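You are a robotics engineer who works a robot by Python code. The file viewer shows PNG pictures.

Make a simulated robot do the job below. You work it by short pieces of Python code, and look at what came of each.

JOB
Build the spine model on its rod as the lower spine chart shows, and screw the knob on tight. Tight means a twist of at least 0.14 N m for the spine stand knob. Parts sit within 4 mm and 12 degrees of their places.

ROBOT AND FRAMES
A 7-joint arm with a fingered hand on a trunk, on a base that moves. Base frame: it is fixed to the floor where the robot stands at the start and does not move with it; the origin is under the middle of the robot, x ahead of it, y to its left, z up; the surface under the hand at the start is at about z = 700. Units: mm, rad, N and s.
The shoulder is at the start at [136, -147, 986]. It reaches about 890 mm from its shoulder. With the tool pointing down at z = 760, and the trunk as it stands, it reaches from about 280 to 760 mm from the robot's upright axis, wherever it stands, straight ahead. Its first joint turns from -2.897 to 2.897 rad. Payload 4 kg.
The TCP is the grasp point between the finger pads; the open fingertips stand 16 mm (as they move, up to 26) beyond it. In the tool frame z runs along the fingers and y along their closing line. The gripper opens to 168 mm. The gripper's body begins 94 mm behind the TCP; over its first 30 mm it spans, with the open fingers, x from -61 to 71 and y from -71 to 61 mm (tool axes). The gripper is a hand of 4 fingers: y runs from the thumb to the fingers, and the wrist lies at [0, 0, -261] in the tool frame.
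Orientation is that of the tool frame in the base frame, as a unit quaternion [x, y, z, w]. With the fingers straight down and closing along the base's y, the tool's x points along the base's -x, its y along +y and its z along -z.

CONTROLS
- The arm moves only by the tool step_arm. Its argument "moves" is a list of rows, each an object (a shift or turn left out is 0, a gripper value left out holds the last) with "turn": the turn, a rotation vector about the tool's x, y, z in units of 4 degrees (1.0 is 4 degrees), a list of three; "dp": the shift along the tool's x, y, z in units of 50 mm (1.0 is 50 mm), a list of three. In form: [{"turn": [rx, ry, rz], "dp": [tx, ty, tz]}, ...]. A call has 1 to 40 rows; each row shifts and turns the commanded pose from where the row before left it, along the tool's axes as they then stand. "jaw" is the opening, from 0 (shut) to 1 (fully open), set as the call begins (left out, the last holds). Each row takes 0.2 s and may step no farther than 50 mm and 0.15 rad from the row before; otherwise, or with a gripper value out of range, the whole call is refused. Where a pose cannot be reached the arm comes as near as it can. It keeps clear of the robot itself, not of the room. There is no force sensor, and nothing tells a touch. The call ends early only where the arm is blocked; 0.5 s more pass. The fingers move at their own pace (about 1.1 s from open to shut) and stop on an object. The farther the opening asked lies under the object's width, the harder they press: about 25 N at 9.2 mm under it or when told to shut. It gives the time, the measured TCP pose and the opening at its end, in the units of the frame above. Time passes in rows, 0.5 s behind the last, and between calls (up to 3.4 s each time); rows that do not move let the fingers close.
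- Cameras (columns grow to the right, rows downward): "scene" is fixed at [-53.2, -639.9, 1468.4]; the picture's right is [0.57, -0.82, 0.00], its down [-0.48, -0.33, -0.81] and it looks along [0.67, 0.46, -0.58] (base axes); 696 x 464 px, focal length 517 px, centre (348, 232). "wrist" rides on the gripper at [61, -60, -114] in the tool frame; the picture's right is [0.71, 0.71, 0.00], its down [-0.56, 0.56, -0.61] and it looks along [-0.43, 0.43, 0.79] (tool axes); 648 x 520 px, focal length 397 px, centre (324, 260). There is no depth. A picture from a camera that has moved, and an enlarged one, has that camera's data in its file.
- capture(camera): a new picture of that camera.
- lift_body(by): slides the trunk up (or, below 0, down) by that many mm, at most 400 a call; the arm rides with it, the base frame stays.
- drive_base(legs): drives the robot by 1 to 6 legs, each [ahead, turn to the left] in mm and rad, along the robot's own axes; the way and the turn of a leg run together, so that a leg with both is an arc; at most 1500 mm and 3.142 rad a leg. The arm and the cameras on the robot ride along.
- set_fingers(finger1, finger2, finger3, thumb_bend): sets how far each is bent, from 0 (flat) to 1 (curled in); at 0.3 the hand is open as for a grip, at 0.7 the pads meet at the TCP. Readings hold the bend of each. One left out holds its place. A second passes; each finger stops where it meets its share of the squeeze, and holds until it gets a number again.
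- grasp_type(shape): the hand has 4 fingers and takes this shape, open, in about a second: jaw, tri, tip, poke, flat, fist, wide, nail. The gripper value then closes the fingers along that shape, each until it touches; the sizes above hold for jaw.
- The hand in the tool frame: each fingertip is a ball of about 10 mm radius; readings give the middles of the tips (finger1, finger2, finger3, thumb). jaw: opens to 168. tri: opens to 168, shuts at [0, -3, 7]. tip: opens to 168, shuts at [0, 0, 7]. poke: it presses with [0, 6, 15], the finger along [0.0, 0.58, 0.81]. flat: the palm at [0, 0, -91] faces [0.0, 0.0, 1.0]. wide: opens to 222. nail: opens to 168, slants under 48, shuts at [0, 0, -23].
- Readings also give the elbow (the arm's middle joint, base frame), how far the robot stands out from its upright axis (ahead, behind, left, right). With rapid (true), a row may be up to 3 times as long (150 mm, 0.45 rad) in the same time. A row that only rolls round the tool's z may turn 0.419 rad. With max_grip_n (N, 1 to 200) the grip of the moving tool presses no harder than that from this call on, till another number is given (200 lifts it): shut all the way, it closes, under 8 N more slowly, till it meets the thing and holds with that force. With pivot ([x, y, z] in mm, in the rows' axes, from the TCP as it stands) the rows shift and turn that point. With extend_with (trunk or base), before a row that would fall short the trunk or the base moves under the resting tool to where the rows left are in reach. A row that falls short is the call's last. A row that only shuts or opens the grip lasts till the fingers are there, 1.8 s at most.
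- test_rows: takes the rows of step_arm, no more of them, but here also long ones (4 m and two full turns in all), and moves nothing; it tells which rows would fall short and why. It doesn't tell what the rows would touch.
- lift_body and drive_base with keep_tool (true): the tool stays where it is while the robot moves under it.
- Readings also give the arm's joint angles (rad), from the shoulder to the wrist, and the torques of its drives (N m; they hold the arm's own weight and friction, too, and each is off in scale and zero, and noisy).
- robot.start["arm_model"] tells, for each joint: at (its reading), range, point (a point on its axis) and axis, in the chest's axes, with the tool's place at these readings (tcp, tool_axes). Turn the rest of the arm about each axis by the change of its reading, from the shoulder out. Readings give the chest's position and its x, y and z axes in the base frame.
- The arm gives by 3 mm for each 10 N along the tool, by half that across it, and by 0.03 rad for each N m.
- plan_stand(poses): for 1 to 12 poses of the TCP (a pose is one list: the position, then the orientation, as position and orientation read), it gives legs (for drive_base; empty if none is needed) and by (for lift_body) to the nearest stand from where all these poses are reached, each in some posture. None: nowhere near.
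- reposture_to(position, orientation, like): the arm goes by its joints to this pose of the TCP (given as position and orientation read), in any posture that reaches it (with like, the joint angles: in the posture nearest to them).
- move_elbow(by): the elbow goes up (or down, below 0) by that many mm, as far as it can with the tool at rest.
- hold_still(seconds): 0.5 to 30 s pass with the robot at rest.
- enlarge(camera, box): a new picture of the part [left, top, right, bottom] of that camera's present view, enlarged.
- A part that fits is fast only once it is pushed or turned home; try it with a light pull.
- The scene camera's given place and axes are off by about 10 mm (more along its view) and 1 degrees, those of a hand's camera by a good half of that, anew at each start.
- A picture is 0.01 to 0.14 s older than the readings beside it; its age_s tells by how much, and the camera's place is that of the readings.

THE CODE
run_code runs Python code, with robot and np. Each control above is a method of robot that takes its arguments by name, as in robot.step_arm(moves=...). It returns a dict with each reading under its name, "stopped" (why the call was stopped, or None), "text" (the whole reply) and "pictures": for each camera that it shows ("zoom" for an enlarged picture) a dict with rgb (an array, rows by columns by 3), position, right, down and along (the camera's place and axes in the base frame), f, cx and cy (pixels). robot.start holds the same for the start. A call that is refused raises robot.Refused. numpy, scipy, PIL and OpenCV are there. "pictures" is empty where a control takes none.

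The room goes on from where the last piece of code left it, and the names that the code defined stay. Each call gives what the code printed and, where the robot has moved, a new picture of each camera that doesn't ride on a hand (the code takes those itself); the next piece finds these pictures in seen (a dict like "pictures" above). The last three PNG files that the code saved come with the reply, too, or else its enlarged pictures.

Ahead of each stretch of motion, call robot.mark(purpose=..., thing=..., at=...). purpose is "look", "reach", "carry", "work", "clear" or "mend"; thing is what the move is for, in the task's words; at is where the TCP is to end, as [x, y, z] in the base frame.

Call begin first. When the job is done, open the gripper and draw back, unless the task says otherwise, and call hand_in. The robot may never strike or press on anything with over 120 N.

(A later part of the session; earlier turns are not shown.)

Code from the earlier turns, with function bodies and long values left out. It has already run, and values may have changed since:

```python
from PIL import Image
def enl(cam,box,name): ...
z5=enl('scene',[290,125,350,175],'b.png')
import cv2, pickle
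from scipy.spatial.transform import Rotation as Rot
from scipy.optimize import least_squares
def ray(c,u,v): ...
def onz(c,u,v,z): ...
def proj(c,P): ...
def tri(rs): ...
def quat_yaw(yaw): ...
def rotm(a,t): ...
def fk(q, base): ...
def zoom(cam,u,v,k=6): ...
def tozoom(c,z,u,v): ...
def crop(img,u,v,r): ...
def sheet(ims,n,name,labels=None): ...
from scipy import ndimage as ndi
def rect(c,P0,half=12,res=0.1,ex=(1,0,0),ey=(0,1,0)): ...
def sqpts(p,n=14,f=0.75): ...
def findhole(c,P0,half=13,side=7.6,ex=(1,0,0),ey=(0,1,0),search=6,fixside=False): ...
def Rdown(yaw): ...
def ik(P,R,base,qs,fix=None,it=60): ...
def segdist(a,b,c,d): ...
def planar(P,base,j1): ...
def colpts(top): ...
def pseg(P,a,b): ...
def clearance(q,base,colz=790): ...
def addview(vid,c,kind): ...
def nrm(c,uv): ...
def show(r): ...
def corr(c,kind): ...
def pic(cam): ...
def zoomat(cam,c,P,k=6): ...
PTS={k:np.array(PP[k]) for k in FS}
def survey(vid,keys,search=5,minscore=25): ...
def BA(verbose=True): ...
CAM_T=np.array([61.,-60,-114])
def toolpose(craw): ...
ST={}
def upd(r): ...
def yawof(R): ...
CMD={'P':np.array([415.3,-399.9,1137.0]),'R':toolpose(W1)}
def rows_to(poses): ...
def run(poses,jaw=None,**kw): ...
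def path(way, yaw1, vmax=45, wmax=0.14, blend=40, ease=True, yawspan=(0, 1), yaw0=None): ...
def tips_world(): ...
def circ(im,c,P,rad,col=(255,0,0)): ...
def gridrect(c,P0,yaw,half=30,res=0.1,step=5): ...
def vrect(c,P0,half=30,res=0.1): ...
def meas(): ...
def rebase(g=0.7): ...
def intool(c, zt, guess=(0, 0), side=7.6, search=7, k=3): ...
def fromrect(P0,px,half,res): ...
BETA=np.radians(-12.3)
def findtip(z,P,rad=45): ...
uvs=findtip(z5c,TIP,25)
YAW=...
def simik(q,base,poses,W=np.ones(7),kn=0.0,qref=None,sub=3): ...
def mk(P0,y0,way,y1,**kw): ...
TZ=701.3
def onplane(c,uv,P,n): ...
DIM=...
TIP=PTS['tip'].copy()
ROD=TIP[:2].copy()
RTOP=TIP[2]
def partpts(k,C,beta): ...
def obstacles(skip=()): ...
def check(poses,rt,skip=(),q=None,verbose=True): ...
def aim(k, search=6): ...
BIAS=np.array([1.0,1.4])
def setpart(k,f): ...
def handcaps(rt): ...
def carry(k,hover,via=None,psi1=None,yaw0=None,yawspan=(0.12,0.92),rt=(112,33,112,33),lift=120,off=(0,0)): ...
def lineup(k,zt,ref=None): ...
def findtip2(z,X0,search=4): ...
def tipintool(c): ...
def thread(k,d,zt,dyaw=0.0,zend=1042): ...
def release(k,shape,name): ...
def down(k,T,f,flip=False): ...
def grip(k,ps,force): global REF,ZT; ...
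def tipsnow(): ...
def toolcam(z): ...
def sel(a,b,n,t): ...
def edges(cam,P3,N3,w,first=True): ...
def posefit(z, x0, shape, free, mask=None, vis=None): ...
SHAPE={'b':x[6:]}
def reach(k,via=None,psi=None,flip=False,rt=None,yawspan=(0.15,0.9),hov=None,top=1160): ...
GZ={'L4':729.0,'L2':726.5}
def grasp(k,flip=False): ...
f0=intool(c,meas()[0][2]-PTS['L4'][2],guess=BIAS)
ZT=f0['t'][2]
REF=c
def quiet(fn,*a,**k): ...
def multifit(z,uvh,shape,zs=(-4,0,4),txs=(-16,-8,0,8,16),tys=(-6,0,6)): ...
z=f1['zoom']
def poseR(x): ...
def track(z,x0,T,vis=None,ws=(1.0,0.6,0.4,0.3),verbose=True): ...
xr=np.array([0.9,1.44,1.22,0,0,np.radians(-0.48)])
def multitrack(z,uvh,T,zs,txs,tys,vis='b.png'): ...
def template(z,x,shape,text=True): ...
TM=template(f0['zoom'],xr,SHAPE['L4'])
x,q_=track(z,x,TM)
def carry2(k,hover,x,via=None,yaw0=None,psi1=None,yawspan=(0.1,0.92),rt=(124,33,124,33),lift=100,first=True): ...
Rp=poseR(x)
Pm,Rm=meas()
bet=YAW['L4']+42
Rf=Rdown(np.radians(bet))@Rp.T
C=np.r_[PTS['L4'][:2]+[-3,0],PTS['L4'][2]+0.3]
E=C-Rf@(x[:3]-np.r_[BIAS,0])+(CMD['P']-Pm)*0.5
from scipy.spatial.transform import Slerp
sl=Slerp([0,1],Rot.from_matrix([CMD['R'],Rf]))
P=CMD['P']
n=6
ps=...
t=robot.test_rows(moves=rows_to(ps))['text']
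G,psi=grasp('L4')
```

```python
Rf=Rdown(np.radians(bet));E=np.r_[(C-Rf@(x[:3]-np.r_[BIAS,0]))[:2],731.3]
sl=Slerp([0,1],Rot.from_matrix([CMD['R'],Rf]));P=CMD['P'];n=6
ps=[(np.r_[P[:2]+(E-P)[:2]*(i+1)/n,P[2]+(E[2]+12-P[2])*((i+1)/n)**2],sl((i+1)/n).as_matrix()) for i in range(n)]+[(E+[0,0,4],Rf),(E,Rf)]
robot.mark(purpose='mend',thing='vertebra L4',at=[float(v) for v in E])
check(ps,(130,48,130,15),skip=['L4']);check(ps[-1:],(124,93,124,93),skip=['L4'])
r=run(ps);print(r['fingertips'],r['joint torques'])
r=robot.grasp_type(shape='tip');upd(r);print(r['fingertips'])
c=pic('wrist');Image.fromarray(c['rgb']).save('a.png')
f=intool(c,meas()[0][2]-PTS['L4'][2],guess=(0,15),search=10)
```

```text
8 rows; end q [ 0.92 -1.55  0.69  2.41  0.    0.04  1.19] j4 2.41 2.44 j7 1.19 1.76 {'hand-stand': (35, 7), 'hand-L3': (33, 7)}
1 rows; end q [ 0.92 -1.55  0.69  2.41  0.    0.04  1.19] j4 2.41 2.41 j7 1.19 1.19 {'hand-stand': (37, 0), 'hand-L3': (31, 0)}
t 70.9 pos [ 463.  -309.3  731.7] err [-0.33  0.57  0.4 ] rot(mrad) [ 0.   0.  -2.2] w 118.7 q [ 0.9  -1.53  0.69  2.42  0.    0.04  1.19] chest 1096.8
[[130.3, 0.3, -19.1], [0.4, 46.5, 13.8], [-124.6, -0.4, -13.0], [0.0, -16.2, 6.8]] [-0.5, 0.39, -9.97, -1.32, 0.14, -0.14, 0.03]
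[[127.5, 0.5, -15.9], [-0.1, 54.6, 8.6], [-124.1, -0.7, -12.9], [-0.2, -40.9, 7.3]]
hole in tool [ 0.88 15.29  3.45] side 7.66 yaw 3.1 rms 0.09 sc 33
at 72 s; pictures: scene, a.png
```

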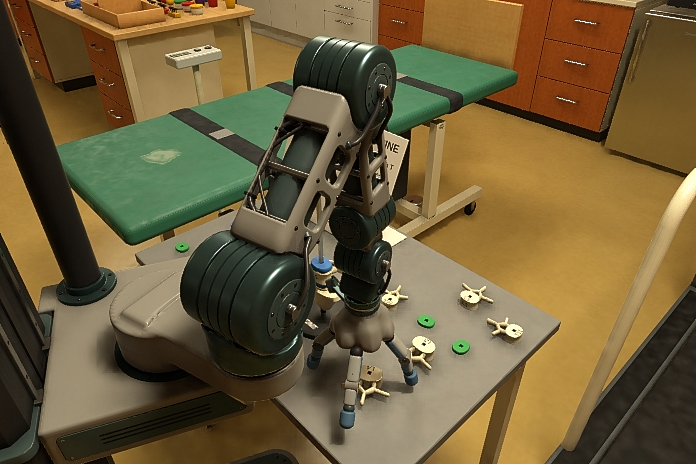

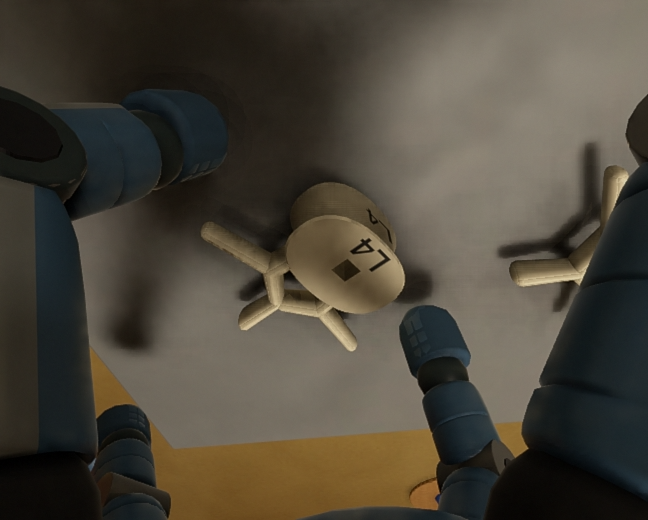

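```python
print(tipsnow())
T,ok,f=aim('L4',search=10);setpart('L4',f);G,psi=grasp('L4');P=CMD['P'];R1=Rdown(psi)
ps=[(np.r_[(P[:2]+T[:2])/2,P[2]-2],R1),(np.r_[T[:2],P[2]-6],R1),(T,R1),(T,R1)]
check(ps,(124,60,124,60),skip=['L4'])
def grip(k,ps,force,jaw=None):
    global REF,ZT,TM,X0
    r=run(ps,jaw=jaw);print(' tq',r['joint torques'],r['fingertips'])
    c=pic('wrist');f0=intool(c,meas()[0][2]-PTS[k][2],guess=BIAS);ZT=f0['t'][2]
    Image.fromarray(c['rgb']).save('a.png')
    if not(np.hypot(*(f0['t'][:2]-BIAS))<3 and f0['rms']<0.2): return False
    s0=[DIM[k][1]/2-(0.5 if k[0] in 'LT' else 1.1),DIM[k][0]/2-(0.5 if k[0] in 'LT' else 1.2),2.38]
    x=posefit(f0['zoom'],[*f0['t'],0,0,np.radians(f0['yawt'])],s0,[0,1,5,6,7]);SHAPE[k]=x[6:];X0=x[:6]
    if k[0] in 'LT': TM=template(f0['zoom'],X0,SHAPE[k]);xs,_=track(f0['zoom'],X0,TM);TM['dx']=X0-xs
    r=run([(CMD['P'],CMD['R'])],jaw=0,max_grip_n=force);print(' tips',r['fingertips'],'tq',r['joint torques'])
    c=pic('wrist');REF=c;Image.fromarray(c['rgb']).save('a.png');x=held(k,c)[0]
    return abs(x[3:6]).max()<np.radians(3) and np.hypot(*(x[:2]-BIAS))<3
def held(k,c,vis=None):
    f=intool(c,ZT,guess=BIAS);x0=np.r_[f['t'],0,0,np.radians(f['yawt'])]
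    if k[0] in 'LT': x,q_=track(f['zoom'],x0,TM,vis=vis);x=x+TM['dx']
    else: x=posefit(f['zoom'],x0,SHAPE[k],[0,1,2,3,4,5],vis=vis)[:6]
    return x,f
okg=grip('L4',ps,15,jaw=66/168);print(okg)
```

```text
[[124.4, 0.9, -12.6], [0.4, 91.8, 7.4], [-124.3, 1.4, -12.6], [-0.1, -87.4, 7.4]]
hole in tool [ 0.88 15.29  3.45] side 7.65 yaw 3.3 rms 0.08 sc 35
aim L4 [ 468.62 -322.72  722.09] vs plan [ 468.91 -323.76  722.01] ok True
4 rows; end q [ 0.91 -1.49  0.73  2.38  0.    0.03  1.2 ] j4 2.38 2.41 j7 1.2 1.23 {'hand-stand': (48, 0), 'hand-L3': (30, 3)}
t 73.7 pos [ 468.4 -322.3  721.9] err [-0.22  0.42 -0.19] rot(mrad) [-0.34  1.97 -4.  ] w 83.5 q [ 0.96 -1.54  0.73  2.35  0.    0.06  1.2 ] chest 1096.2
 tq [-0.16, 0.31, -11.19, -1.11, -0.01, -0.06, -0.01] [[124.2, -0.1, -12.7], [-0.3, 53.9, 6.7], [-123.7, -0.1, -13.0], [-0.1, -50.4, 7.1]]
hole in tool [ 1.68  1.48 -5.63] side 7.29 yaw 0.1 rms 0.18 sc 20
fit [ 1.44  1.65 -5.63] tilt/yaw deg [ 0.    0.   -0.44] shape [16.98 23.73  2.38] n 179 / 220 rms 0.039
track [ 1.49  1.59 -5.72] tilt/yaw deg [-0.02  0.08 -0.42] n 161 / 194 [86, 24, 51] rms 0.025
t 75.3 pos [ 468.3 -322.3  721.8] err [-0.32  0.42 -0.29] rot(mrad) [-0.34  1.97 -4.  ] w 46.9 q [ 0.96 -1.54  0.73  2.35  0.    0.06  1.2 ] chest 1096.2
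 tips [[118.8, 0.0, -7.3], [0.0, 33.4, 6.0], [-118.4, 0.2, -8.1], [0.6, -29.1, 6.1]] tq [-0.05, 0.38, -10.93, -1.51, -0.06, -0.04, -0.02]
hole in tool [ 0.9   2.43 -5.63] side 7.24 yaw 0.2 rms 0.21 sc 20
track [ 1.29  1.98 -6.79] tilt/yaw deg [ 1.18  1.24 -0.73] n 165 / 194 [86, 22, 57] rms 0.027
True
at 75 s; pictures: scene, a.png
```

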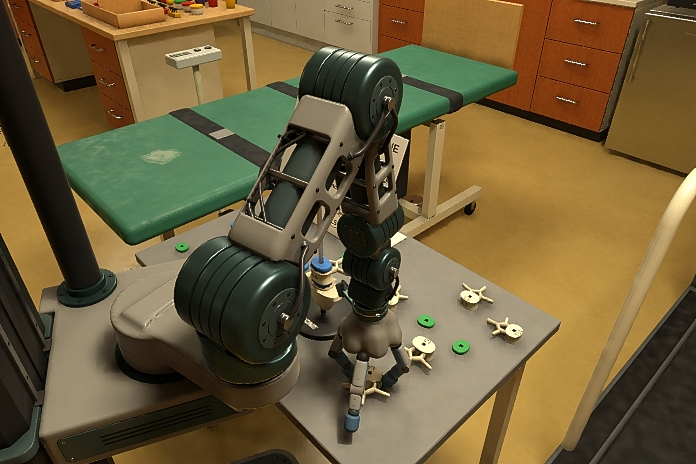

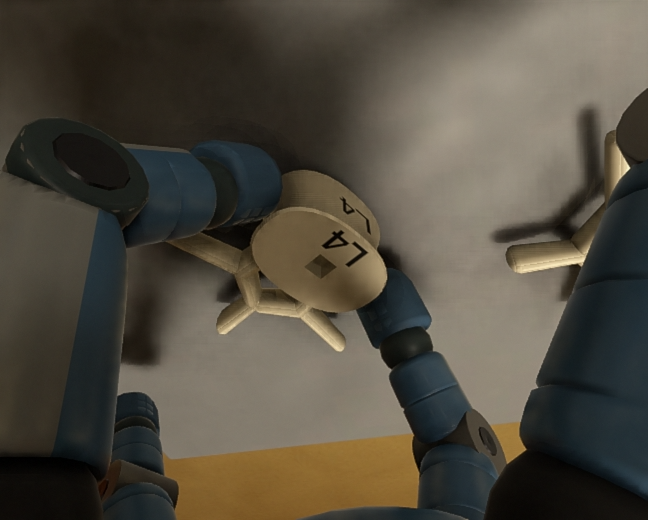

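```python
def lineup(k):
    c=pic('wrist');x,f=held(k,c,vis='c.png');X,z,uv=tipintool(c)
    R=toolpose(c['raw']);Pc=np.array(c['raw']['position'])-R@CAM_T;h=PTS[k][2]-TZ
    top=Pc+R@x[:3];ax=R@poseR(x)[:,2];bot=top+ax*h;d=(X-bot)[:2]
    Rw=R@poseR(x);dy=BETA-yawof(Rw);dy=(dy+np.pi/2)%np.pi-np.pi/2
    print('tip-bottom',d,'tip-top',(X-top)[:2],'tilt deg',np.degrees(ax[:2]),'dyaw',np.degrees(dy).round(2))
    S=pic('scene');zs=zoomat('scene',S,top-[0,0,25],6);fs=findhole(zs,top,half=12,search=4)
    if fs['rms']<0.2 and fs['score']>25 and abs(fs['side']-7.5)<0.4:
        o,dd=ray(zs,*fs['uv']);hh=np.array([dd[1],-dd[0],0]);hh/=np.linalg.norm(hh)
        Hh,e=tri([ray(zs,*fs['uv']),ray(f['zoom'],*proj(f['zoom'],top))]);Tt,e2=tri([ray(z,*uv),ray(corr(z5,'scene'),*uvs)])
        print('scene across',round((TIP-fs['C'])@hh,2),'wrist across',round((X-top)@hh,2),'tri tip-top',(Tt-Hh)[:2])
    a=np.array(Image.open('c.png'));v=cv2.resize(findtip2(z,X,1)[2],(200,200));im=c['rgb'].copy();im[-200:,:200]=v
    Image.fromarray(np.hstack([im,zoomat('wrist',c,top-[0,0,20],2.2)['rgb']])).save('a.png');Image.fromarray(zs['rgb']).save('b.png')
    f['t']=x[:3]
    return dict(d=d,f=f,x=x,dy=dy,tilt=np.degrees(np.linalg.norm(ax[:2])))
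robot.mark(purpose='carry',thing='vertebra L4',at=[float(TIP[0]),float(TIP[1]),1045.])
ps,res,ok=carry('L4',78,yaw0=np.radians(YAW['L4']-360),rt=(118,33,118,33),via=[[480,-300,1191]],yawspan=(0.08,0.95))
if ok and min(v[0] for v in res.values())>12:
    r=run(ps);print(r['fingertips']);LU=lineup('L4')
```

```text
22 rows; end q [ 0.46 -1.57 -0.03  1.41 -0.    1.76 -0.85] j4 1.41 2.44 j7 -0.9 1.2 {'hand-column': (44, 4), 'hand-L3': (35, 0)}
every row is in reach
t 80.8 pos [ 560.1 -148.7 1189. ] err [2.4  1.39 0.74] rot(mrad) [-2.2  -1.77  0.21] w 47.0 q [ 0.38 -1.48 -0.09  1.47 -0.02  1.76 -0.84] chest 1096.6
[[96.2, -0.1, 4.9], [0.0, 33.4, 6.0], [-97.3, -0.3, 4.9], [0.6, -29.1, 6.1]]
hole in tool [ 0.43  2.29 -5.63] side 7.64 yaw -0.7 rms 0.03 sc 150
track [ 1.11  1.63 -6.84] tilt/yaw deg [ 0.47  1.58 -1.06] n 175 / 194 [86, 40, 49] rms 0.022
tip score 15.7
tip-bottom [ 1.26 -1.99] tip-top [ 0.63 -2.13] tilt deg [-1.35 -0.31] dyaw -0.89
at 81 s; pictures: scene, c.png, a.png, b.png
```

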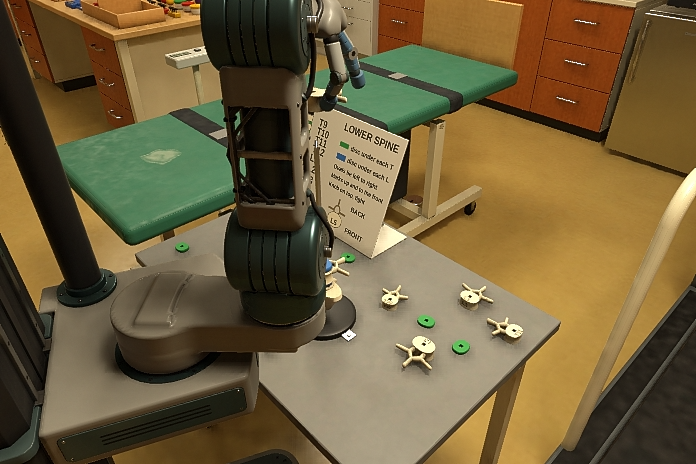

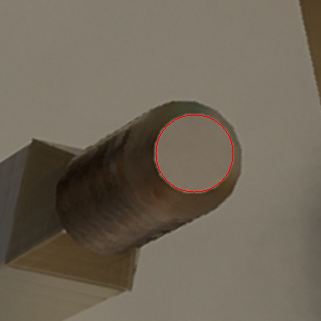

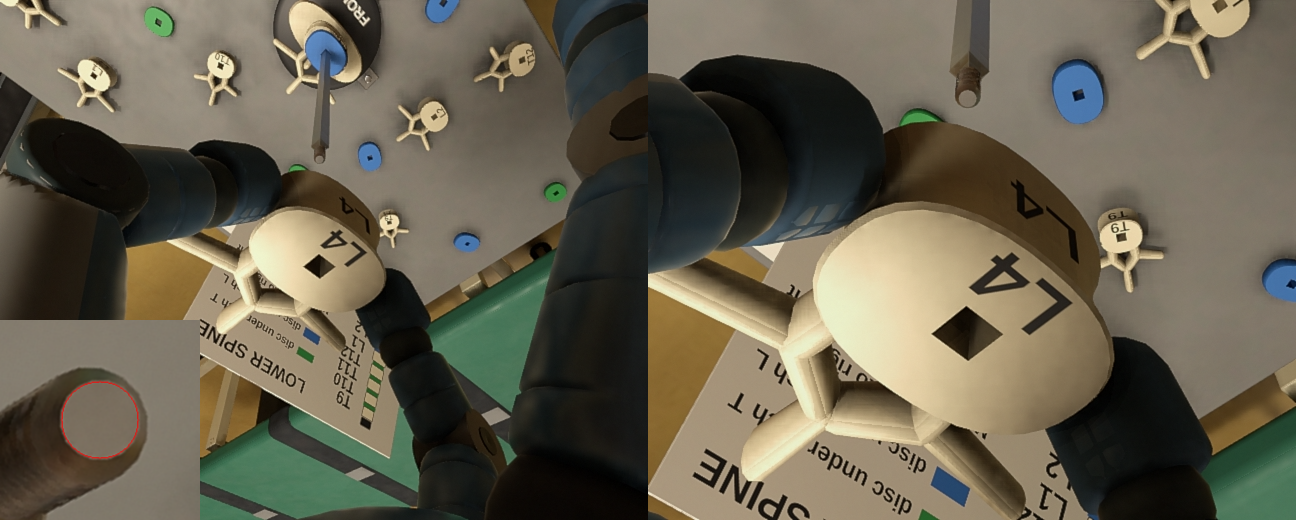

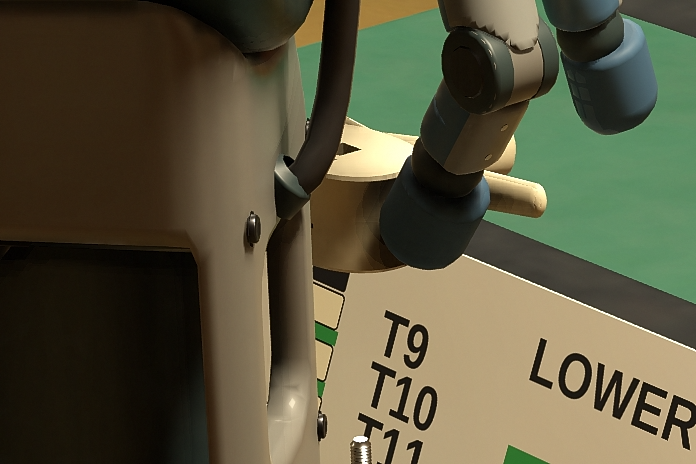

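```python
r=thread('L4',LU['d']*[0.8,1],LU['x'][2],dyaw=LU['dy'])
```

```text
t 83.6 pos [ 558.9 -152.5 1040. ] err [ 0.2  -0.42 -1.99] rot(mrad) [-4.2  -1.53 -4.33] w 47.4 q [ 0.5  -1.6  -0.04  1.94  0.01  1.25 -0.85] chest 1096.6
torques [0.6, 1.06, -7.88, -6.51, 0.2, -0.38, -0.01] tips [[96.2, -0.1, 4.9], [0.3, 32.3, 6.4], [-97.3, -0.3, 4.9], [0.1, -29.8, 6.8]]
at 84 s; pictures: scene, a.png, b.png
```

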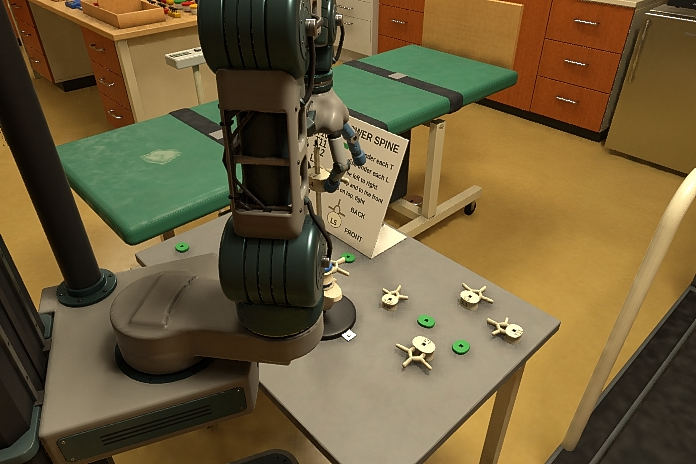

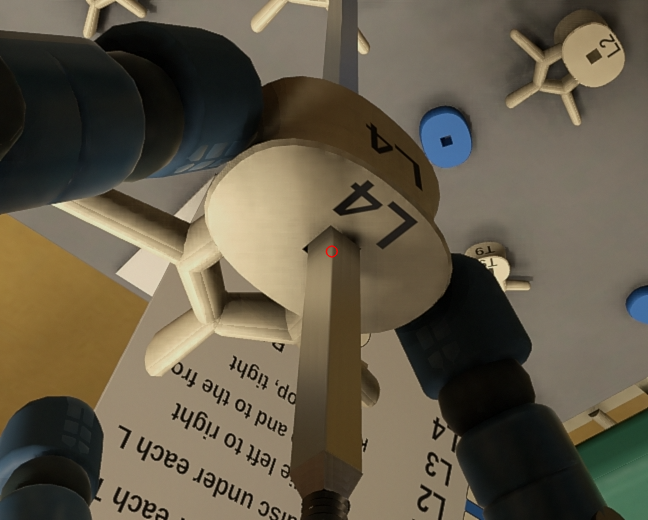

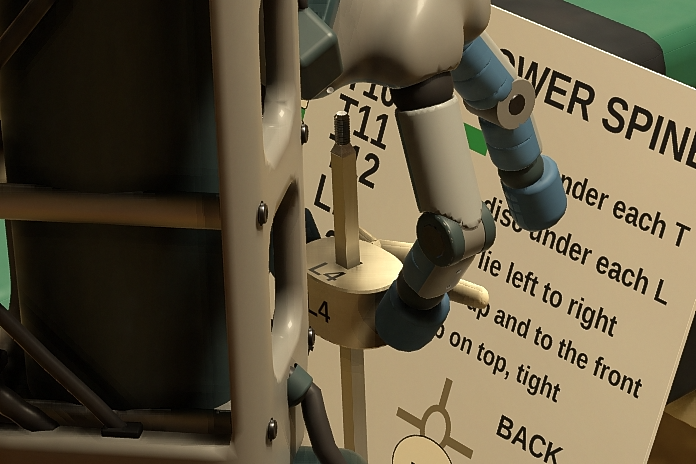

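```python
release('L4','jaw','vertebra L4')
rebase(0.5)
for via in (None,[[600,40,1152],[660,30,900]],[[570,90,1152],[650,50,900]]):
    ps,res,ok,jw,G=reach('b3',via=via);print(simik(ST['q'],ST['base'],ps)[:,0])
```

```text
stack top 875.7149915885575 tips [[94.3, 0.5, 5.6], [-0.2, 91.1, 8.1], [-94.3, 0.4, 6.5], [0.3, -91.1, 7.4]]
16 rows; end q [ 0.17 -1.45  1.02  1.56  0.    0.56 -0.23] j4 1.24 1.87 j7 -0.85 -0.23 {'arm-rod': (8, 15), 'hand-rod': (22, 1), 'hand-stand': (43, 15), 'hand-column': (44, 13), 'hand-L2': (2, 15), 'hand-T9': (36, 15), 'hand-g2': (37, 15)}
every row is in reach
[0.48 0.44 0.36 0.25 0.15 0.06 0.05 0.1  0.15 0.18 0.2  0.21 0.21 0.2  0.2 ]
16 rows; end q [ 0.17 -1.45  1.02  1.56  0.    0.56 -0.23] j4 1.33 1.87 j7 -0.85 -0.21 {'arm-rod': (8, 15), 'hand-rod': (20, 2), 'hand-stand': (43, 15), 'hand-column': (49, 14), 'hand-L2': (2, 15), 'hand-T9': (36, 15), 'hand-g2': (37, 15)}
every row is in reach
[0.48 0.44 0.35 0.24 0.14 0.05 0.03 0.07 0.1  0.12 0.14 0.16 0.17 0.19 0.19]
18 rows; end q [ 0.18 -1.46  1.02  1.56  0.    0.56 -0.23] j4 1.3 1.87 j7 -0.85 -0.18 {'arm-rod': (8, 17), 'hand-rod': (20, 2), 'hand-stand': (43, 17), 'hand-column': (49, 16), 'hand-L2': (2, 17), 'hand-T9': (36, 17), 'hand-g2': (37, 17)}
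every row is in reach
[ 0.48  0.44  0.36  0.26  0.17  0.08 -0.02 -0.06 -0.02  0.03  0.07  0.09  0.12  0.14  0.17  0.19  0.2 ]
at 85 s; pictures: scene, a.png
```

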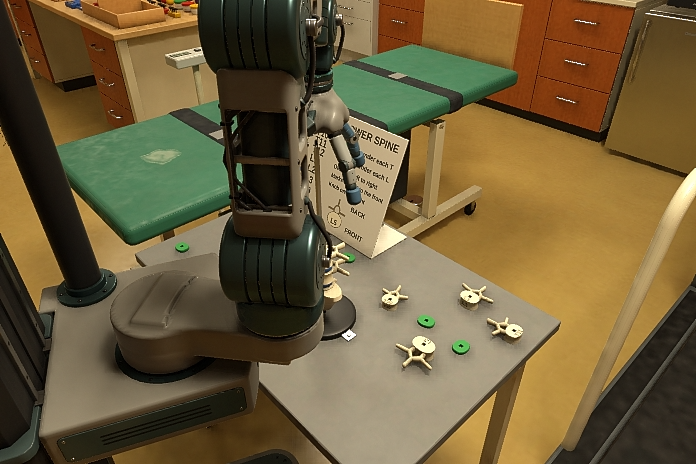

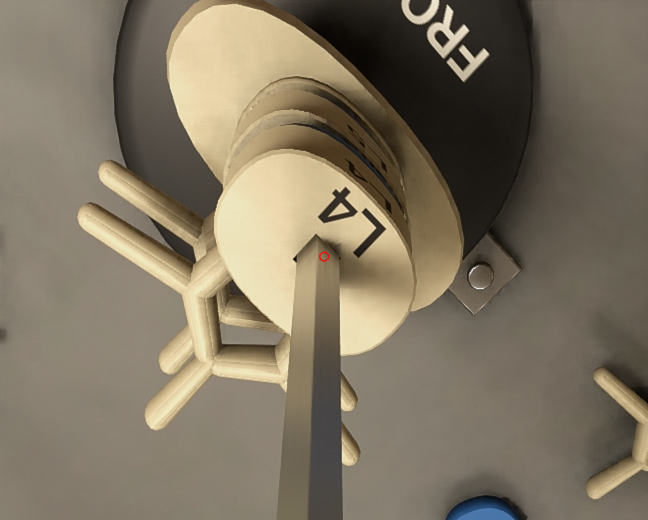

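```python
G,psi=grasp('b3');P=CMD['P']
up=path([[P[0],P[1],1170]],yawof(CMD['R']),vmax=47)
qu=simik(ST['q'],ST['base'],up)[-1]
for j1 in (-0.3,-0.5,-0.7):
    Pm=np.array([G[0]+5,G[1]+12,1150.]);qs=qu.copy();qs[0]=j1;qs[1]=qu[1]+(qu[0]-j1)*0.3;qs[4]=0
    ql,e=planar(Pm,ST['base'],j1);ql,e=ik(Pm,Rdown(psi),ST['base'],ql,fix=0)
    line=[fk(qu+(ql-qu)*s,ST['base']) for s in np.linspace(0,1,7)]
    print(j1,ql,e,'\n',np.array([l[2] for l in line]))
    sv=dict(CMD);CMD['P']=Pm;CMD['R']=Rdown(psi);ps=path([[G[0],G[1],900],G],psi);CMD.update(sv)
    check(ps,[40]*4,skip=['b3'],q=ql)
```

```text
-0.3 [-0.3  -0.92  0.18  1.3  -0.    1.66 -0.29] 0.0034819083479286084 
 [[ 559.65 -152.59 1170.  ]
 [ 582.87 -130.04 1168.05]
 [ 604.31 -105.47 1165.55]
 [ 623.76  -79.08 1162.48]
 [ 641.02  -51.08 1158.87]
 [ 655.93  -21.71 1154.7 ]
 [ 668.35    8.78 1150.  ]]
11 rows; end q [-0.14 -1.1   0.91  1.83  0.    0.4  -0.27] j4 1.39 1.9 j7 -0.28 -0.27 {'arm-rod': (36, 10), 'hand-stand': (44, 10), 'hand-column': (46, 8), 'hand-L2': (2, 10), 'hand-T9': (36, 10), 'hand-g2': (38, 10)}
-0.5 [-0.5  -0.65  0.08  1.42  0.    1.64 -0.36] 0.028822316994653218 
 [[ 559.65 -152.59 1170.  ]
 [ 585.16 -131.3  1167.26]
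 [ 608.15 -107.2  1164.28]
 [ 628.25  -80.69 1161.06]
 [ 645.13  -52.2  1157.61]
 [ 658.56  -22.21 1153.92]
 [ 668.35    8.78 1150.  ]]
11 rows; end q [-0.4  -0.77  0.85  1.99  0.    0.3  -0.34] j4 1.52 2.07 j7 -0.35 -0.34 {'arm-rod': (39, 10), 'hand-stand': (44, 10), 'hand-column': (46, 8), 'hand-L2': (2, 10), 'hand-T9': (36, 10), 'hand-g2': (38, 10)}
-0.7 [-0.7  -0.37  0.02  1.5   0.    1.63 -0.45] 0.033018918221467894 
 [[ 559.65 -152.59 1170.  ]
 [ 588.87 -132.64 1166.92]
 [ 614.36 -108.84 1163.74]
 [ 635.48  -81.93 1160.45]
 [ 651.72  -52.74 1157.07]
 [ 662.73  -22.18 1153.58]
 [ 668.35    8.78 1150.  ]]
11 rows; end q [-0.65 -0.42  0.82  2.09  0.    0.23 -0.44] j4 1.6 2.18 j7 -0.44 -0.44 {'arm-rod': (47, 10), 'hand-stand': (44, 10), 'hand-column': (46, 8), 'hand-L2': (2, 10), 'hand-T9': (36, 10), 'hand-g2': (38, 10)}
at 85 s; pictures: none, as the robot has not moved
```

```python
def repost(P,psi,j1):
    ql,e=planar(np.array(P,float),ST['base'],j1);ql,e=ik(np.array(P,float),Rdown(psi),ST['base'],ql,fix=0)
    r=robot.reposture_to(position=[float(v) for v in P],orientation=[float(v) for v in Rot.from_matrix(Rdown(psi)).as_quat()],like=[float(v) for v in ql]);upd(r)
    print('t',r['time'],r['stopped'],ST['P'],ST['q'],'wanted',ql,'chest',ST['base'][3],'yaw',np.degrees(yawof(ST['R'])))
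    CMD['P']=np.array(P,float);CMD['R']=Rdown(psi)
    Pm,Rm=meas();print(' off',Pm-CMD['P'],Rot.from_matrix(Rm@CMD['R'].T).as_rotvec()*1000)
    return r
r=run(up,jaw=58/168)
robot.mark(purpose='reach',thing='blue disc for L3',at=[float(v) for v in G])
r=repost([G[0]+4,G[1]+10,1150],psi,-0.4)
ps=path([[G[0],G[1],900],[G[0],G[1],768]],psi,vmax=47)
qs,res=check(ps+[(G,Rdown(psi))],[39]*4,skip=['b3'])
```

```text
t 86.7 pos [ 558.6 -152.4 1172.3] err [-1.05  0.19  2.3 ] rot(mrad) [-2.22 -1.76 -4.33] w 57.7 q [ 0.36 -1.46 -0.12  1.56 -0.02  1.7  -0.82] chest 1096.6
t 88.6 None [ 667.5    7.  1149.9] [-0.41 -0.79  0.11  1.38  0.03  1.66 -0.35] wanted [-0.4  -0.79  0.12  1.38 -0.    1.65 -0.32] chest 1096.6 yaw -38.173771409525926
 off [-0.15 -0.71 -0.07] [-1.72  3.75  1.19]
11 rows; end q [-0.26 -0.95  0.88  1.91  0.    0.35 -0.3 ] j4 1.47 1.98 j7 -0.34 -0.29 {'arm-rod': (37, 10), 'hand-stand': (44, 10), 'hand-column': (45, 8), 'hand-L2': (2, 10), 'hand-T9': (37, 10), 'hand-g2': (39, 10)}
at 89 s; pictures: scene
```

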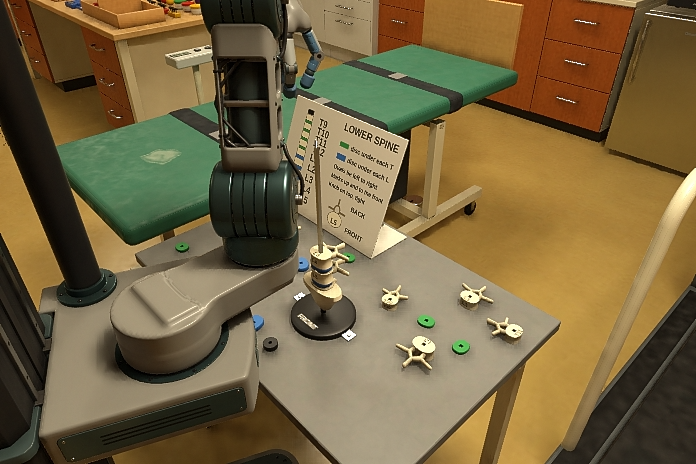

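```python
r=run(ps)
T,ok,f=aim('b3');ps=down('b3',T,f);check(ps,[39]*4,skip=['b3'])
im=np.ascontiguousarray(pic('wrist')['rgb'].copy());c=pic('wrist');G,psi=grasp('b3')
for d_ in [(1,0),(0,1),(-1,0),(0,-1)]: circ(im,c,np.r_[G[:2],712]+Rdown(psi)@np.r_[np.array(d_)*39.5,0],11)
Image.fromarray(im).save('b.png')
```

```text
t 91.0 pos [664.2  -3.4 766.5] err [ 0.85 -0.18 -1.5 ] rot(mrad) [ 1.89 -0.65  2.34] w 57.4 q [-0.29 -0.92  0.71  1.99 -0.    0.44 -0.31] chest 1096.6
hole in tool [-0.06  1.12 53.96] side 7.66 yaw 0.2 rms 0.01 sc 129
aim b3 [664.01  -4.1  718.87] vs plan [663.35  -3.22 718.  ] ok True
4 rows; end q [-0.3  -0.9   0.87  1.93  0.    0.34 -0.31] j4 1.93 1.97 j7 -0.31 -0.31 {'arm-rod': (37, 3), 'hand-stand': (44, 3), 'hand-L2': (3, 3), 'hand-T9': (37, 3), 'hand-g2': (38, 3)}
at 91 s; pictures: scene, a.png, b.png
```

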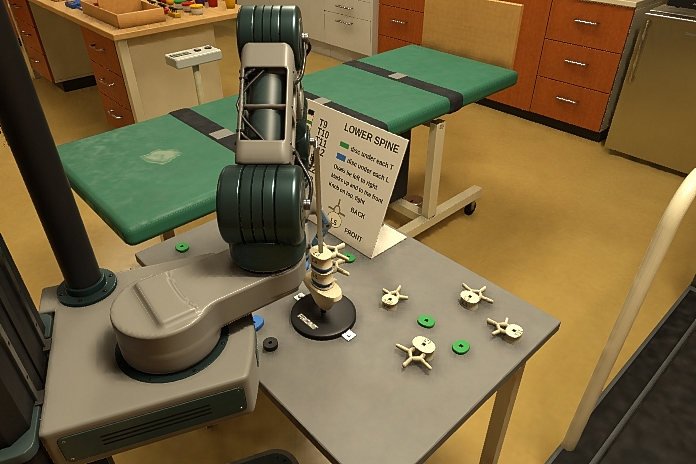

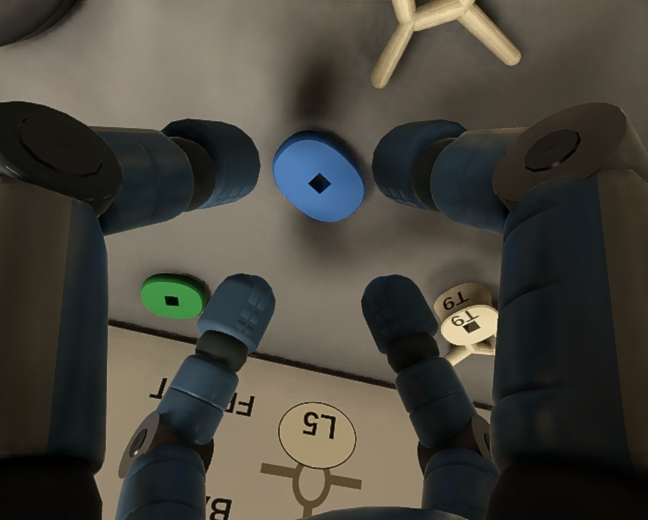

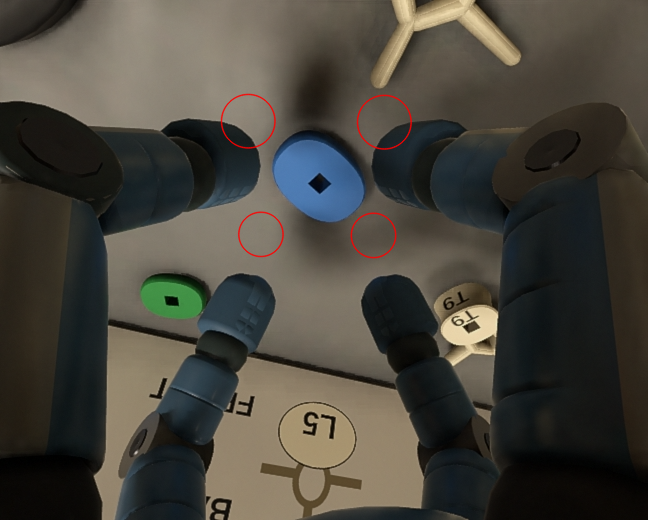

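```python
def pickcarry(k,ps,name,force,hover,jaw=None,**kw):
    global LU
    okg=grip(k,ps,force,jaw);print('grip ok',okg,tipsnow())
    if not okg: return False
    return docarry(k,name,hover,**kw)
def docarry(k,name,hover,mincl=12,**kw):
    global LU
    kw.setdefault('rt',(118,33,118,33) if k[0] in 'LT' else (25,30,25,30))
    ps,res,ok=carry(k,hover,**kw)
    if not(ok and min([v[0] for kk,v in res.items() if v[1]>0]+[99])>mincl): print('not carried');return False
    robot.mark(purpose='carry',thing=name,at=[float(TIP[0]),float(TIP[1]),1045.])
    r=run(ps);print(r['fingertips']);LU=lineup(k);return True
pickcarry('b3',ps,'blue disc for L3',12,64)
```

```text
t 92.3 pos [664.4  -4.5 718. ] err [ 0.39 -0.4  -0.87] rot(mrad) [ 1.89 -0.66  4.49] w 57.4 q [-0.3  -0.9   0.87  1.94 -0.    0.33 -0.32] chest 1096.5
 tq [0.25, 0.57, -13.66, -3.13, 0.0, 0.06, -0.04] [[37.4, -0.3, 7.2], [0.4, 38.4, 6.9], [-37.9, -0.3, 7.6], [-0.5, -38.9, 7.4]]
hole in tool [1.23 1.91 5.02] side 7.66 yaw 0.2 rms 0.01 sc 88
fit [1.23 1.91 5.02] tilt/yaw deg [0.  0.  0.1] shape [16.27 21.51  2.38] n 180 / 220 rms 0.029
t 93.7 pos [664.5  -4.6 718.5] err [ 0.49 -0.5  -0.37] rot(mrad) [ 1.23 -2.55  4.49] w 36.8 q [-0.3  -0.9   0.87  1.94 -0.    0.33 -0.32] chest 1096.6
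 tips [[25.0, 0.1, 7.1], [0.1, 30.8, 6.4], [-25.5, 0.4, 7.1], [-0.7, -29.4, 7.0]] tq [-0.24, 0.32, -13.4, -2.8, 0.0, -0.05, -0.01]
hole in tool [1.87 0.01 5.02] side 7.62 yaw 0.2 rms 0.01 sc 77
fit [1.5  0.34 5.73] tilt/yaw deg [ 0.09 -0.12  0.08] shape [16.27 21.51  2.38] n 148 / 220 rms 0.048
grip ok True [[25.8, -0.4, 6.5], [0.6, 30.8, 6.6], [-24.8, -0.1, 6.5], [0.9, -30.5, 6.4]]
15 rows; end q [-0.06 -0.95 -0.35  1.77 -0.    1.73 -0.95] j4 1.48 2.01 j7 -0.95 -0.31 {'arm-rod': (40, 0), 'hand-rod': (43, 13), 'hand-column': (49, 2), 'hand-L2': (10, 0), 'hand-T9': (45, 0)}
every row is in reach
t 97.2 pos [ 558.4 -148.3 1174.4] err [0.7  1.79 0.14] rot(mrad) [-0.21 -1.99 -3.77] w 36.5 q [-0.09 -0.92 -0.37  1.77  0.    1.73 -0.96] chest 1096.5
[[24.5, 0.1, 6.2], [-0.3, 30.2, 6.9], [-23.0, -0.5, 6.0], [0.4, -27.8, 5.7]]
hole in tool [1.47 0.88 5.02] side 7.66 yaw 0.2 rms 0.09 sc 89
fit [1.56 0.78 4.81] tilt/yaw deg [ 1.42 -0.3   0.47] shape [16.27 21.51  2.38] n 123 / 220 rms 0.044
tip score 15.9
tip-bottom [ 1.81 -1.8 ] tip-top [ 1.82 -2.07] tilt deg [ 0.06 -1.4 ] dyaw 0.68
scene across 2.7 wrist across 2.76 tri tip-top [ 1.28 -2.42]
at 97 s; pictures: scene, c.png, a.png, b.png
```

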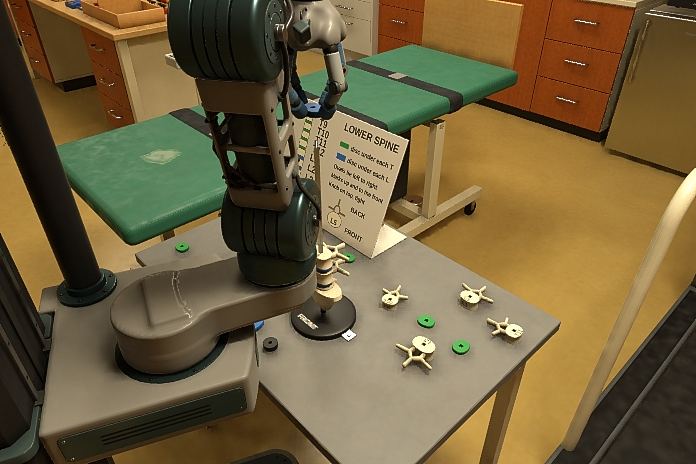

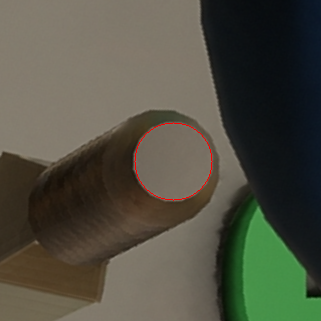

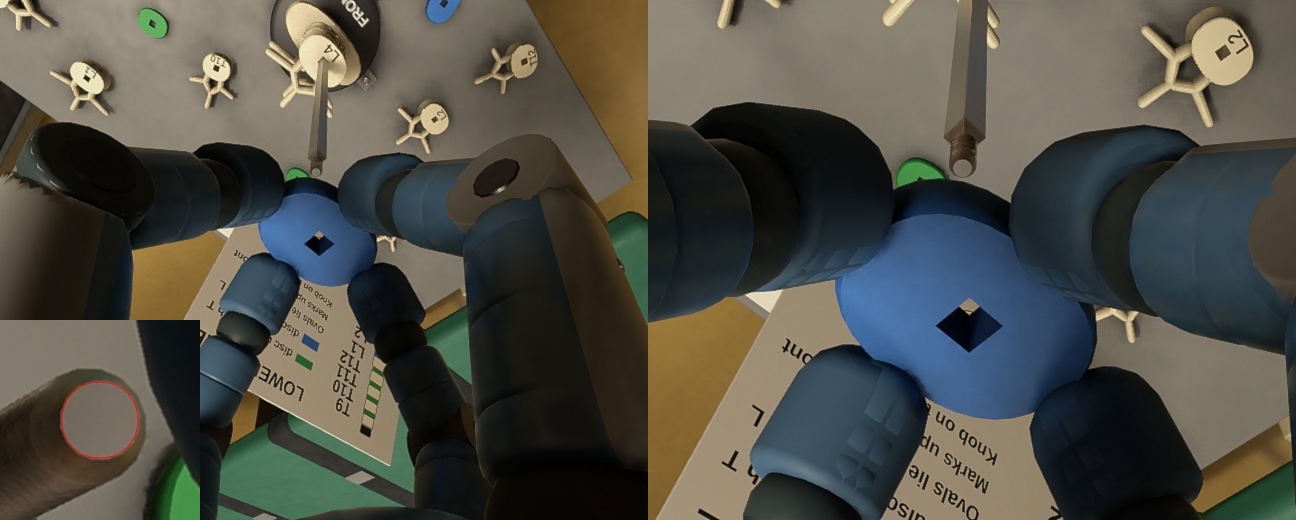

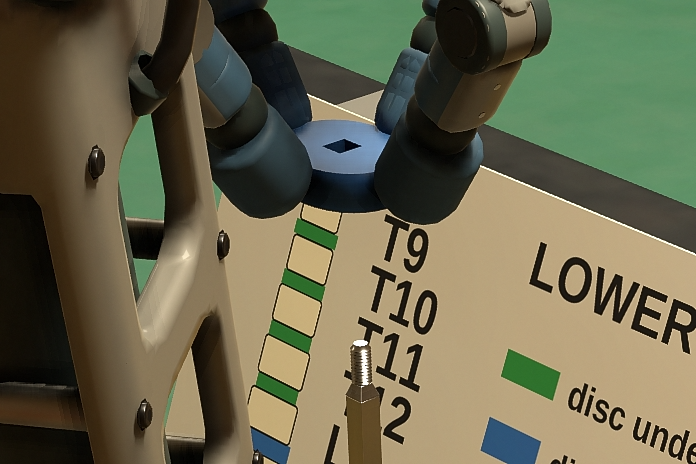

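```python
r=thread('b3',(1.5,-2.05),LU['x'][2],dyaw=LU['dy']*0.5)
```

```text
t 100.1 pos [ 558.7 -150.7 1040.7] err [-0.5   1.44 -1.69] rot(mrad) [0.   0.   0.42] w 36.7 q [-0.   -1.02 -0.35  2.23  0.    1.27 -0.94] chest 1096.5
torques [0.53, 0.49, -4.14, -5.69, 0.0, 0.44, 0.0] tips [[24.5, 0.1, 6.2], [-0.3, 30.2, 6.9], [-24.6, -0.2, 6.0], [0.4, -27.8, 5.7]]
at 100 s; pictures: scene, a.png, b.png
```

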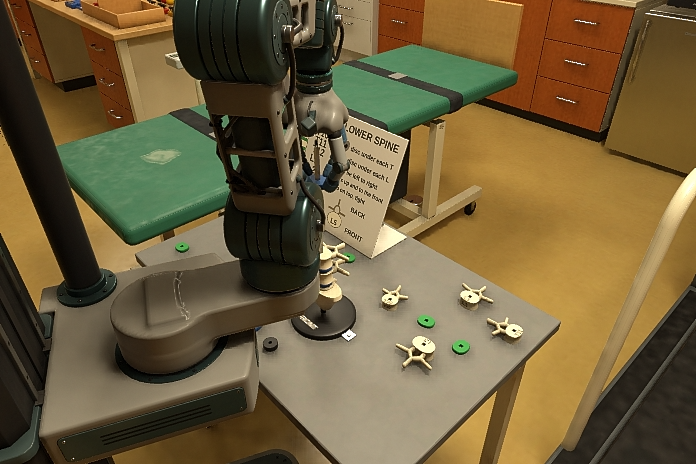

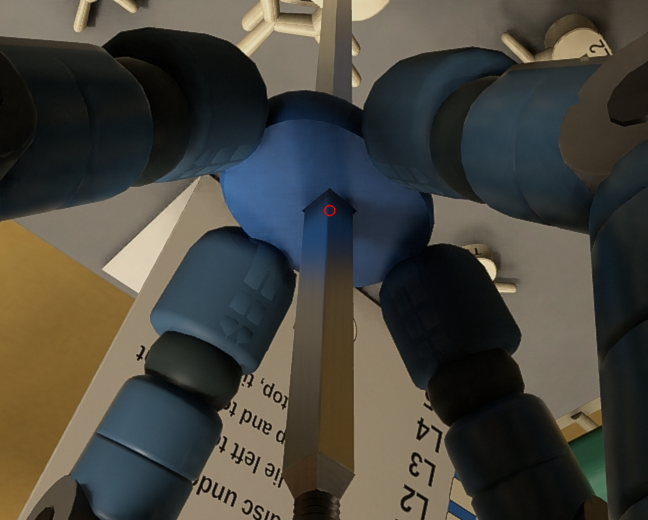

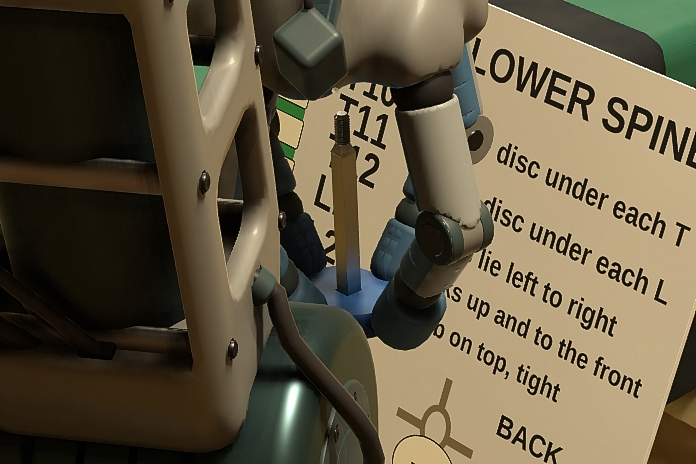

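```python
release('b3','tip','blue disc for L3');Image.open('a.png').save('rel.png')
rebase(0.5)
def selfcl(ps,rt):
    qs=simik(ST['q'],ST['base'],ps);m=1e9
    for qq,(P,R) in zip(qs,ps):
        pts,axs,t,Rt,_=fk(qq,ST['base'])
        for a,b,r_ in handcaps(rt):
            Q=np.array([P+R@(a+(b-a)*s) for s in (0,.5,1)])
            m=min(m,pseg(Q,pts[2]-[0,0,110],pts[2])-r_-80,pseg(Q,pts[2],pts[3])-r_-62)
    return round(m)
ps,res,ok,jw,G=reach('L3',psi=np.radians(YAW['L3']-360),yawspan=(0.1,0.92));print('self',selfcl(ps,[124,45,124,45]))
if ok and min(v[0] for v in res.values())>12:
    robot.mark(purpose='reach',thing='vertebra L3',at=[float(v) for v in G])
    r=run(ps,jaw=jw);T,ok,f=aim('L3');ps=down('L3',T,f);check(ps,[124,43,124,43],skip=['L3'])
```

```text
stack top 887.0158452337357 tips [[114.2, -0.7, -4.7], [0.0, 87.7, 7.9], [-116.7, 0.3, -7.2], [-0.3, -91.2, 7.1]]
26 rows; end q [ 0.02 -0.14  0.75  2.29  0.    0.1   1.26] j4 1.79 2.38 j7 -0.95 1.26 {'arm-rod': (48, 0), 'hand-rod': (19, 2), 'hand-g3': (43, 25), 'hand-g4': (32, 25), 'hand-T11': (46, 25), 'hand-L1': (31, 25)}
every row is in reach
self 54
t 106.6 pos [ 588.7 -372.9  770.4] err [ 1.36  0.2  -1.23] rot(mrad) [-3.99  0.35 -1.72] w 64.2 q [-0.01 -0.1   0.55  2.35  0.01  0.24  1.25] chest 1096.5
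hole in tool [ 2.2  -0.39 43.  ] side 7.65 yaw -0.1 rms 0.01 sc 74
aim L3 [ 588.83 -371.54  722.63] vs plan [ 587.34 -373.1   721.63] ok True
4 rows; end q [-0.01 -0.1   0.75  2.29  0.    0.11  1.25] j4 2.29 2.33 j7 1.25 1.25 {'hand-L1': (29, 3), 'hand-T11': (47, 3), 'hand-g3': (42, 3), 'hand-g4': (31, 3)}
at 107 s; pictures: scene, rel.png, a.png
```

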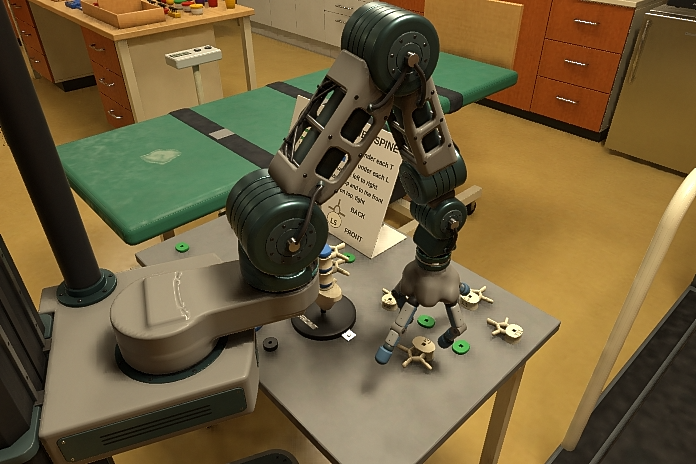

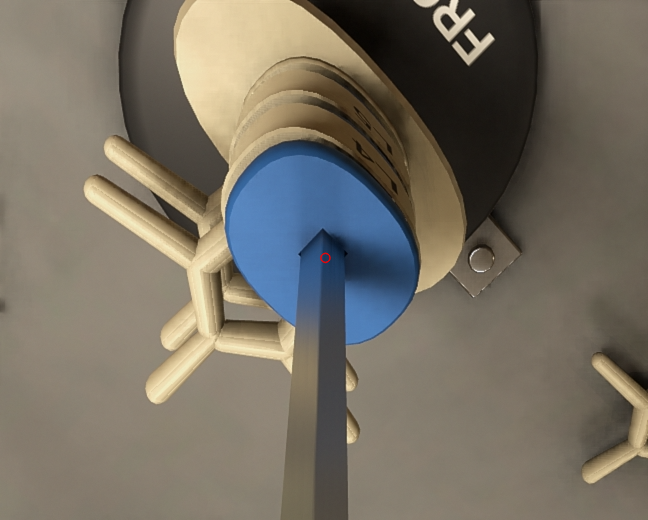

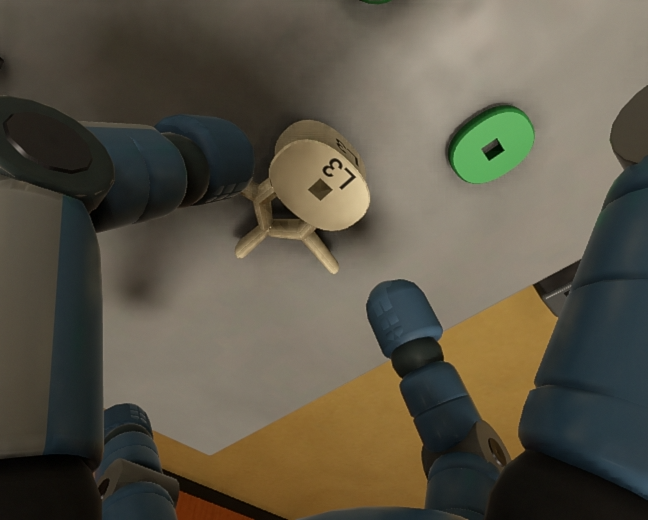

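```python
def grip(k,ps,force,jaw=None,close=0):
    global REF,ZT,TM,X0
    r=run(ps,jaw=jaw);print(' tq',r['joint torques'],r['fingertips'])
    c=pic('wrist');f0=intool(c,meas()[0][2]-PTS[k][2],guess=BIAS);ZT=f0['t'][2]
    Image.fromarray(c['rgb']).save('a.png')
    if not(np.hypot(*(f0['t'][:2]-BIAS))<3 and f0['rms']<0.25): return False
    s0=[DIM[k][1]/2-(0.5 if k[0] in 'LT' else 1.1),DIM[k][0]/2-(0.5 if k[0] in 'LT' else 1.2),2.38]
    x=posefit(f0['zoom'],[*f0['t'],0,0,np.radians(f0['yawt'])],s0,[0,1,5,6,7]);SHAPE[k]=x[6:];X0=x[:6]
    if k[0] in 'LT': TM=template(f0['zoom'],X0,SHAPE[k]);xs,_=track(f0['zoom'],X0,TM);TM['dx']=X0-xs
    r=run([(CMD['P'],CMD['R'])],jaw=close,max_grip_n=force);print(' tips',r['fingertips'],'tq',r['joint torques'])
    c=pic('wrist');REF=c;Image.fromarray(c['rgb']).save('a.png');x=held(k,c)[0]
    return abs(x[3:6]).max()<np.radians(3) and np.hypot(*(x[:2]-BIAS))<3
okg=grip('L3',ps,15,close=38/168);print(okg,tipsnow())
```

```text
t 107.7 pos [ 590.1 -370.9  722.8] err [1.27 0.64 0.17] rot(mrad) [-3.99  0.34 -2.65] w 64.2 q [-0.02 -0.1   0.74  2.29  0.01  0.11  1.25] chest 1096.5
 tq [0.08, 0.25, -11.72, -1.33, -0.06, -0.08, -0.02] [[124.1, -0.3, -13.6], [-0.6, 40.5, 6.1], [-124.1, 0.2, -12.7], [-0.1, -40.7, 5.3]]
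hole in tool [ 1.21  1.88 -4.85] side 7.26 yaw 0.9 rms 0.17 sc 28
fit [ 0.94  2.03 -4.85] tilt/yaw deg [ 0.    0.   -0.47] shape [16.52 22.48  2.38] n 172 / 220 rms 0.042
track [ 1.01  1.97 -4.97] tilt/yaw deg [ 0.01  0.08 -0.49] n 157 / 195 [88, 23, 46] rms 0.026
t 108.9 pos [ 590.1 -370.8  722.8] err [1.27 0.74 0.17] rot(mrad) [-4.16 -1.65 -2.65] w 45.1 q [-0.02 -0.1   0.74  2.29  0.01  0.11  1.25] chest 1096.4
 tips [[114.1, -0.4, -5.0], [0.0, 31.1, 6.7], [-113.7, 0.4, -3.6], [0.6, -29.0, 5.8]] tq [-0.03, 0.34, -11.57, -1.62, -0.03, -0.05, -0.01]
hole in tool [ 0.08  0.81 -4.85] side 7.42 yaw 0.4 rms 0.18 sc 24
track [ 0.23  0.49 -5.5 ] tilt/yaw deg [ 0.55  1.32 -1.14] n 157 / 195 [88, 23, 46] rms 0.022
True [[112.6, -0.3, -3.9], [-0.6, 31.8, 5.9], [-113.7, 0.9, -4.5], [-1.2, -29.1, 5.7]]
at 109 s; pictures: scene, a.png
```

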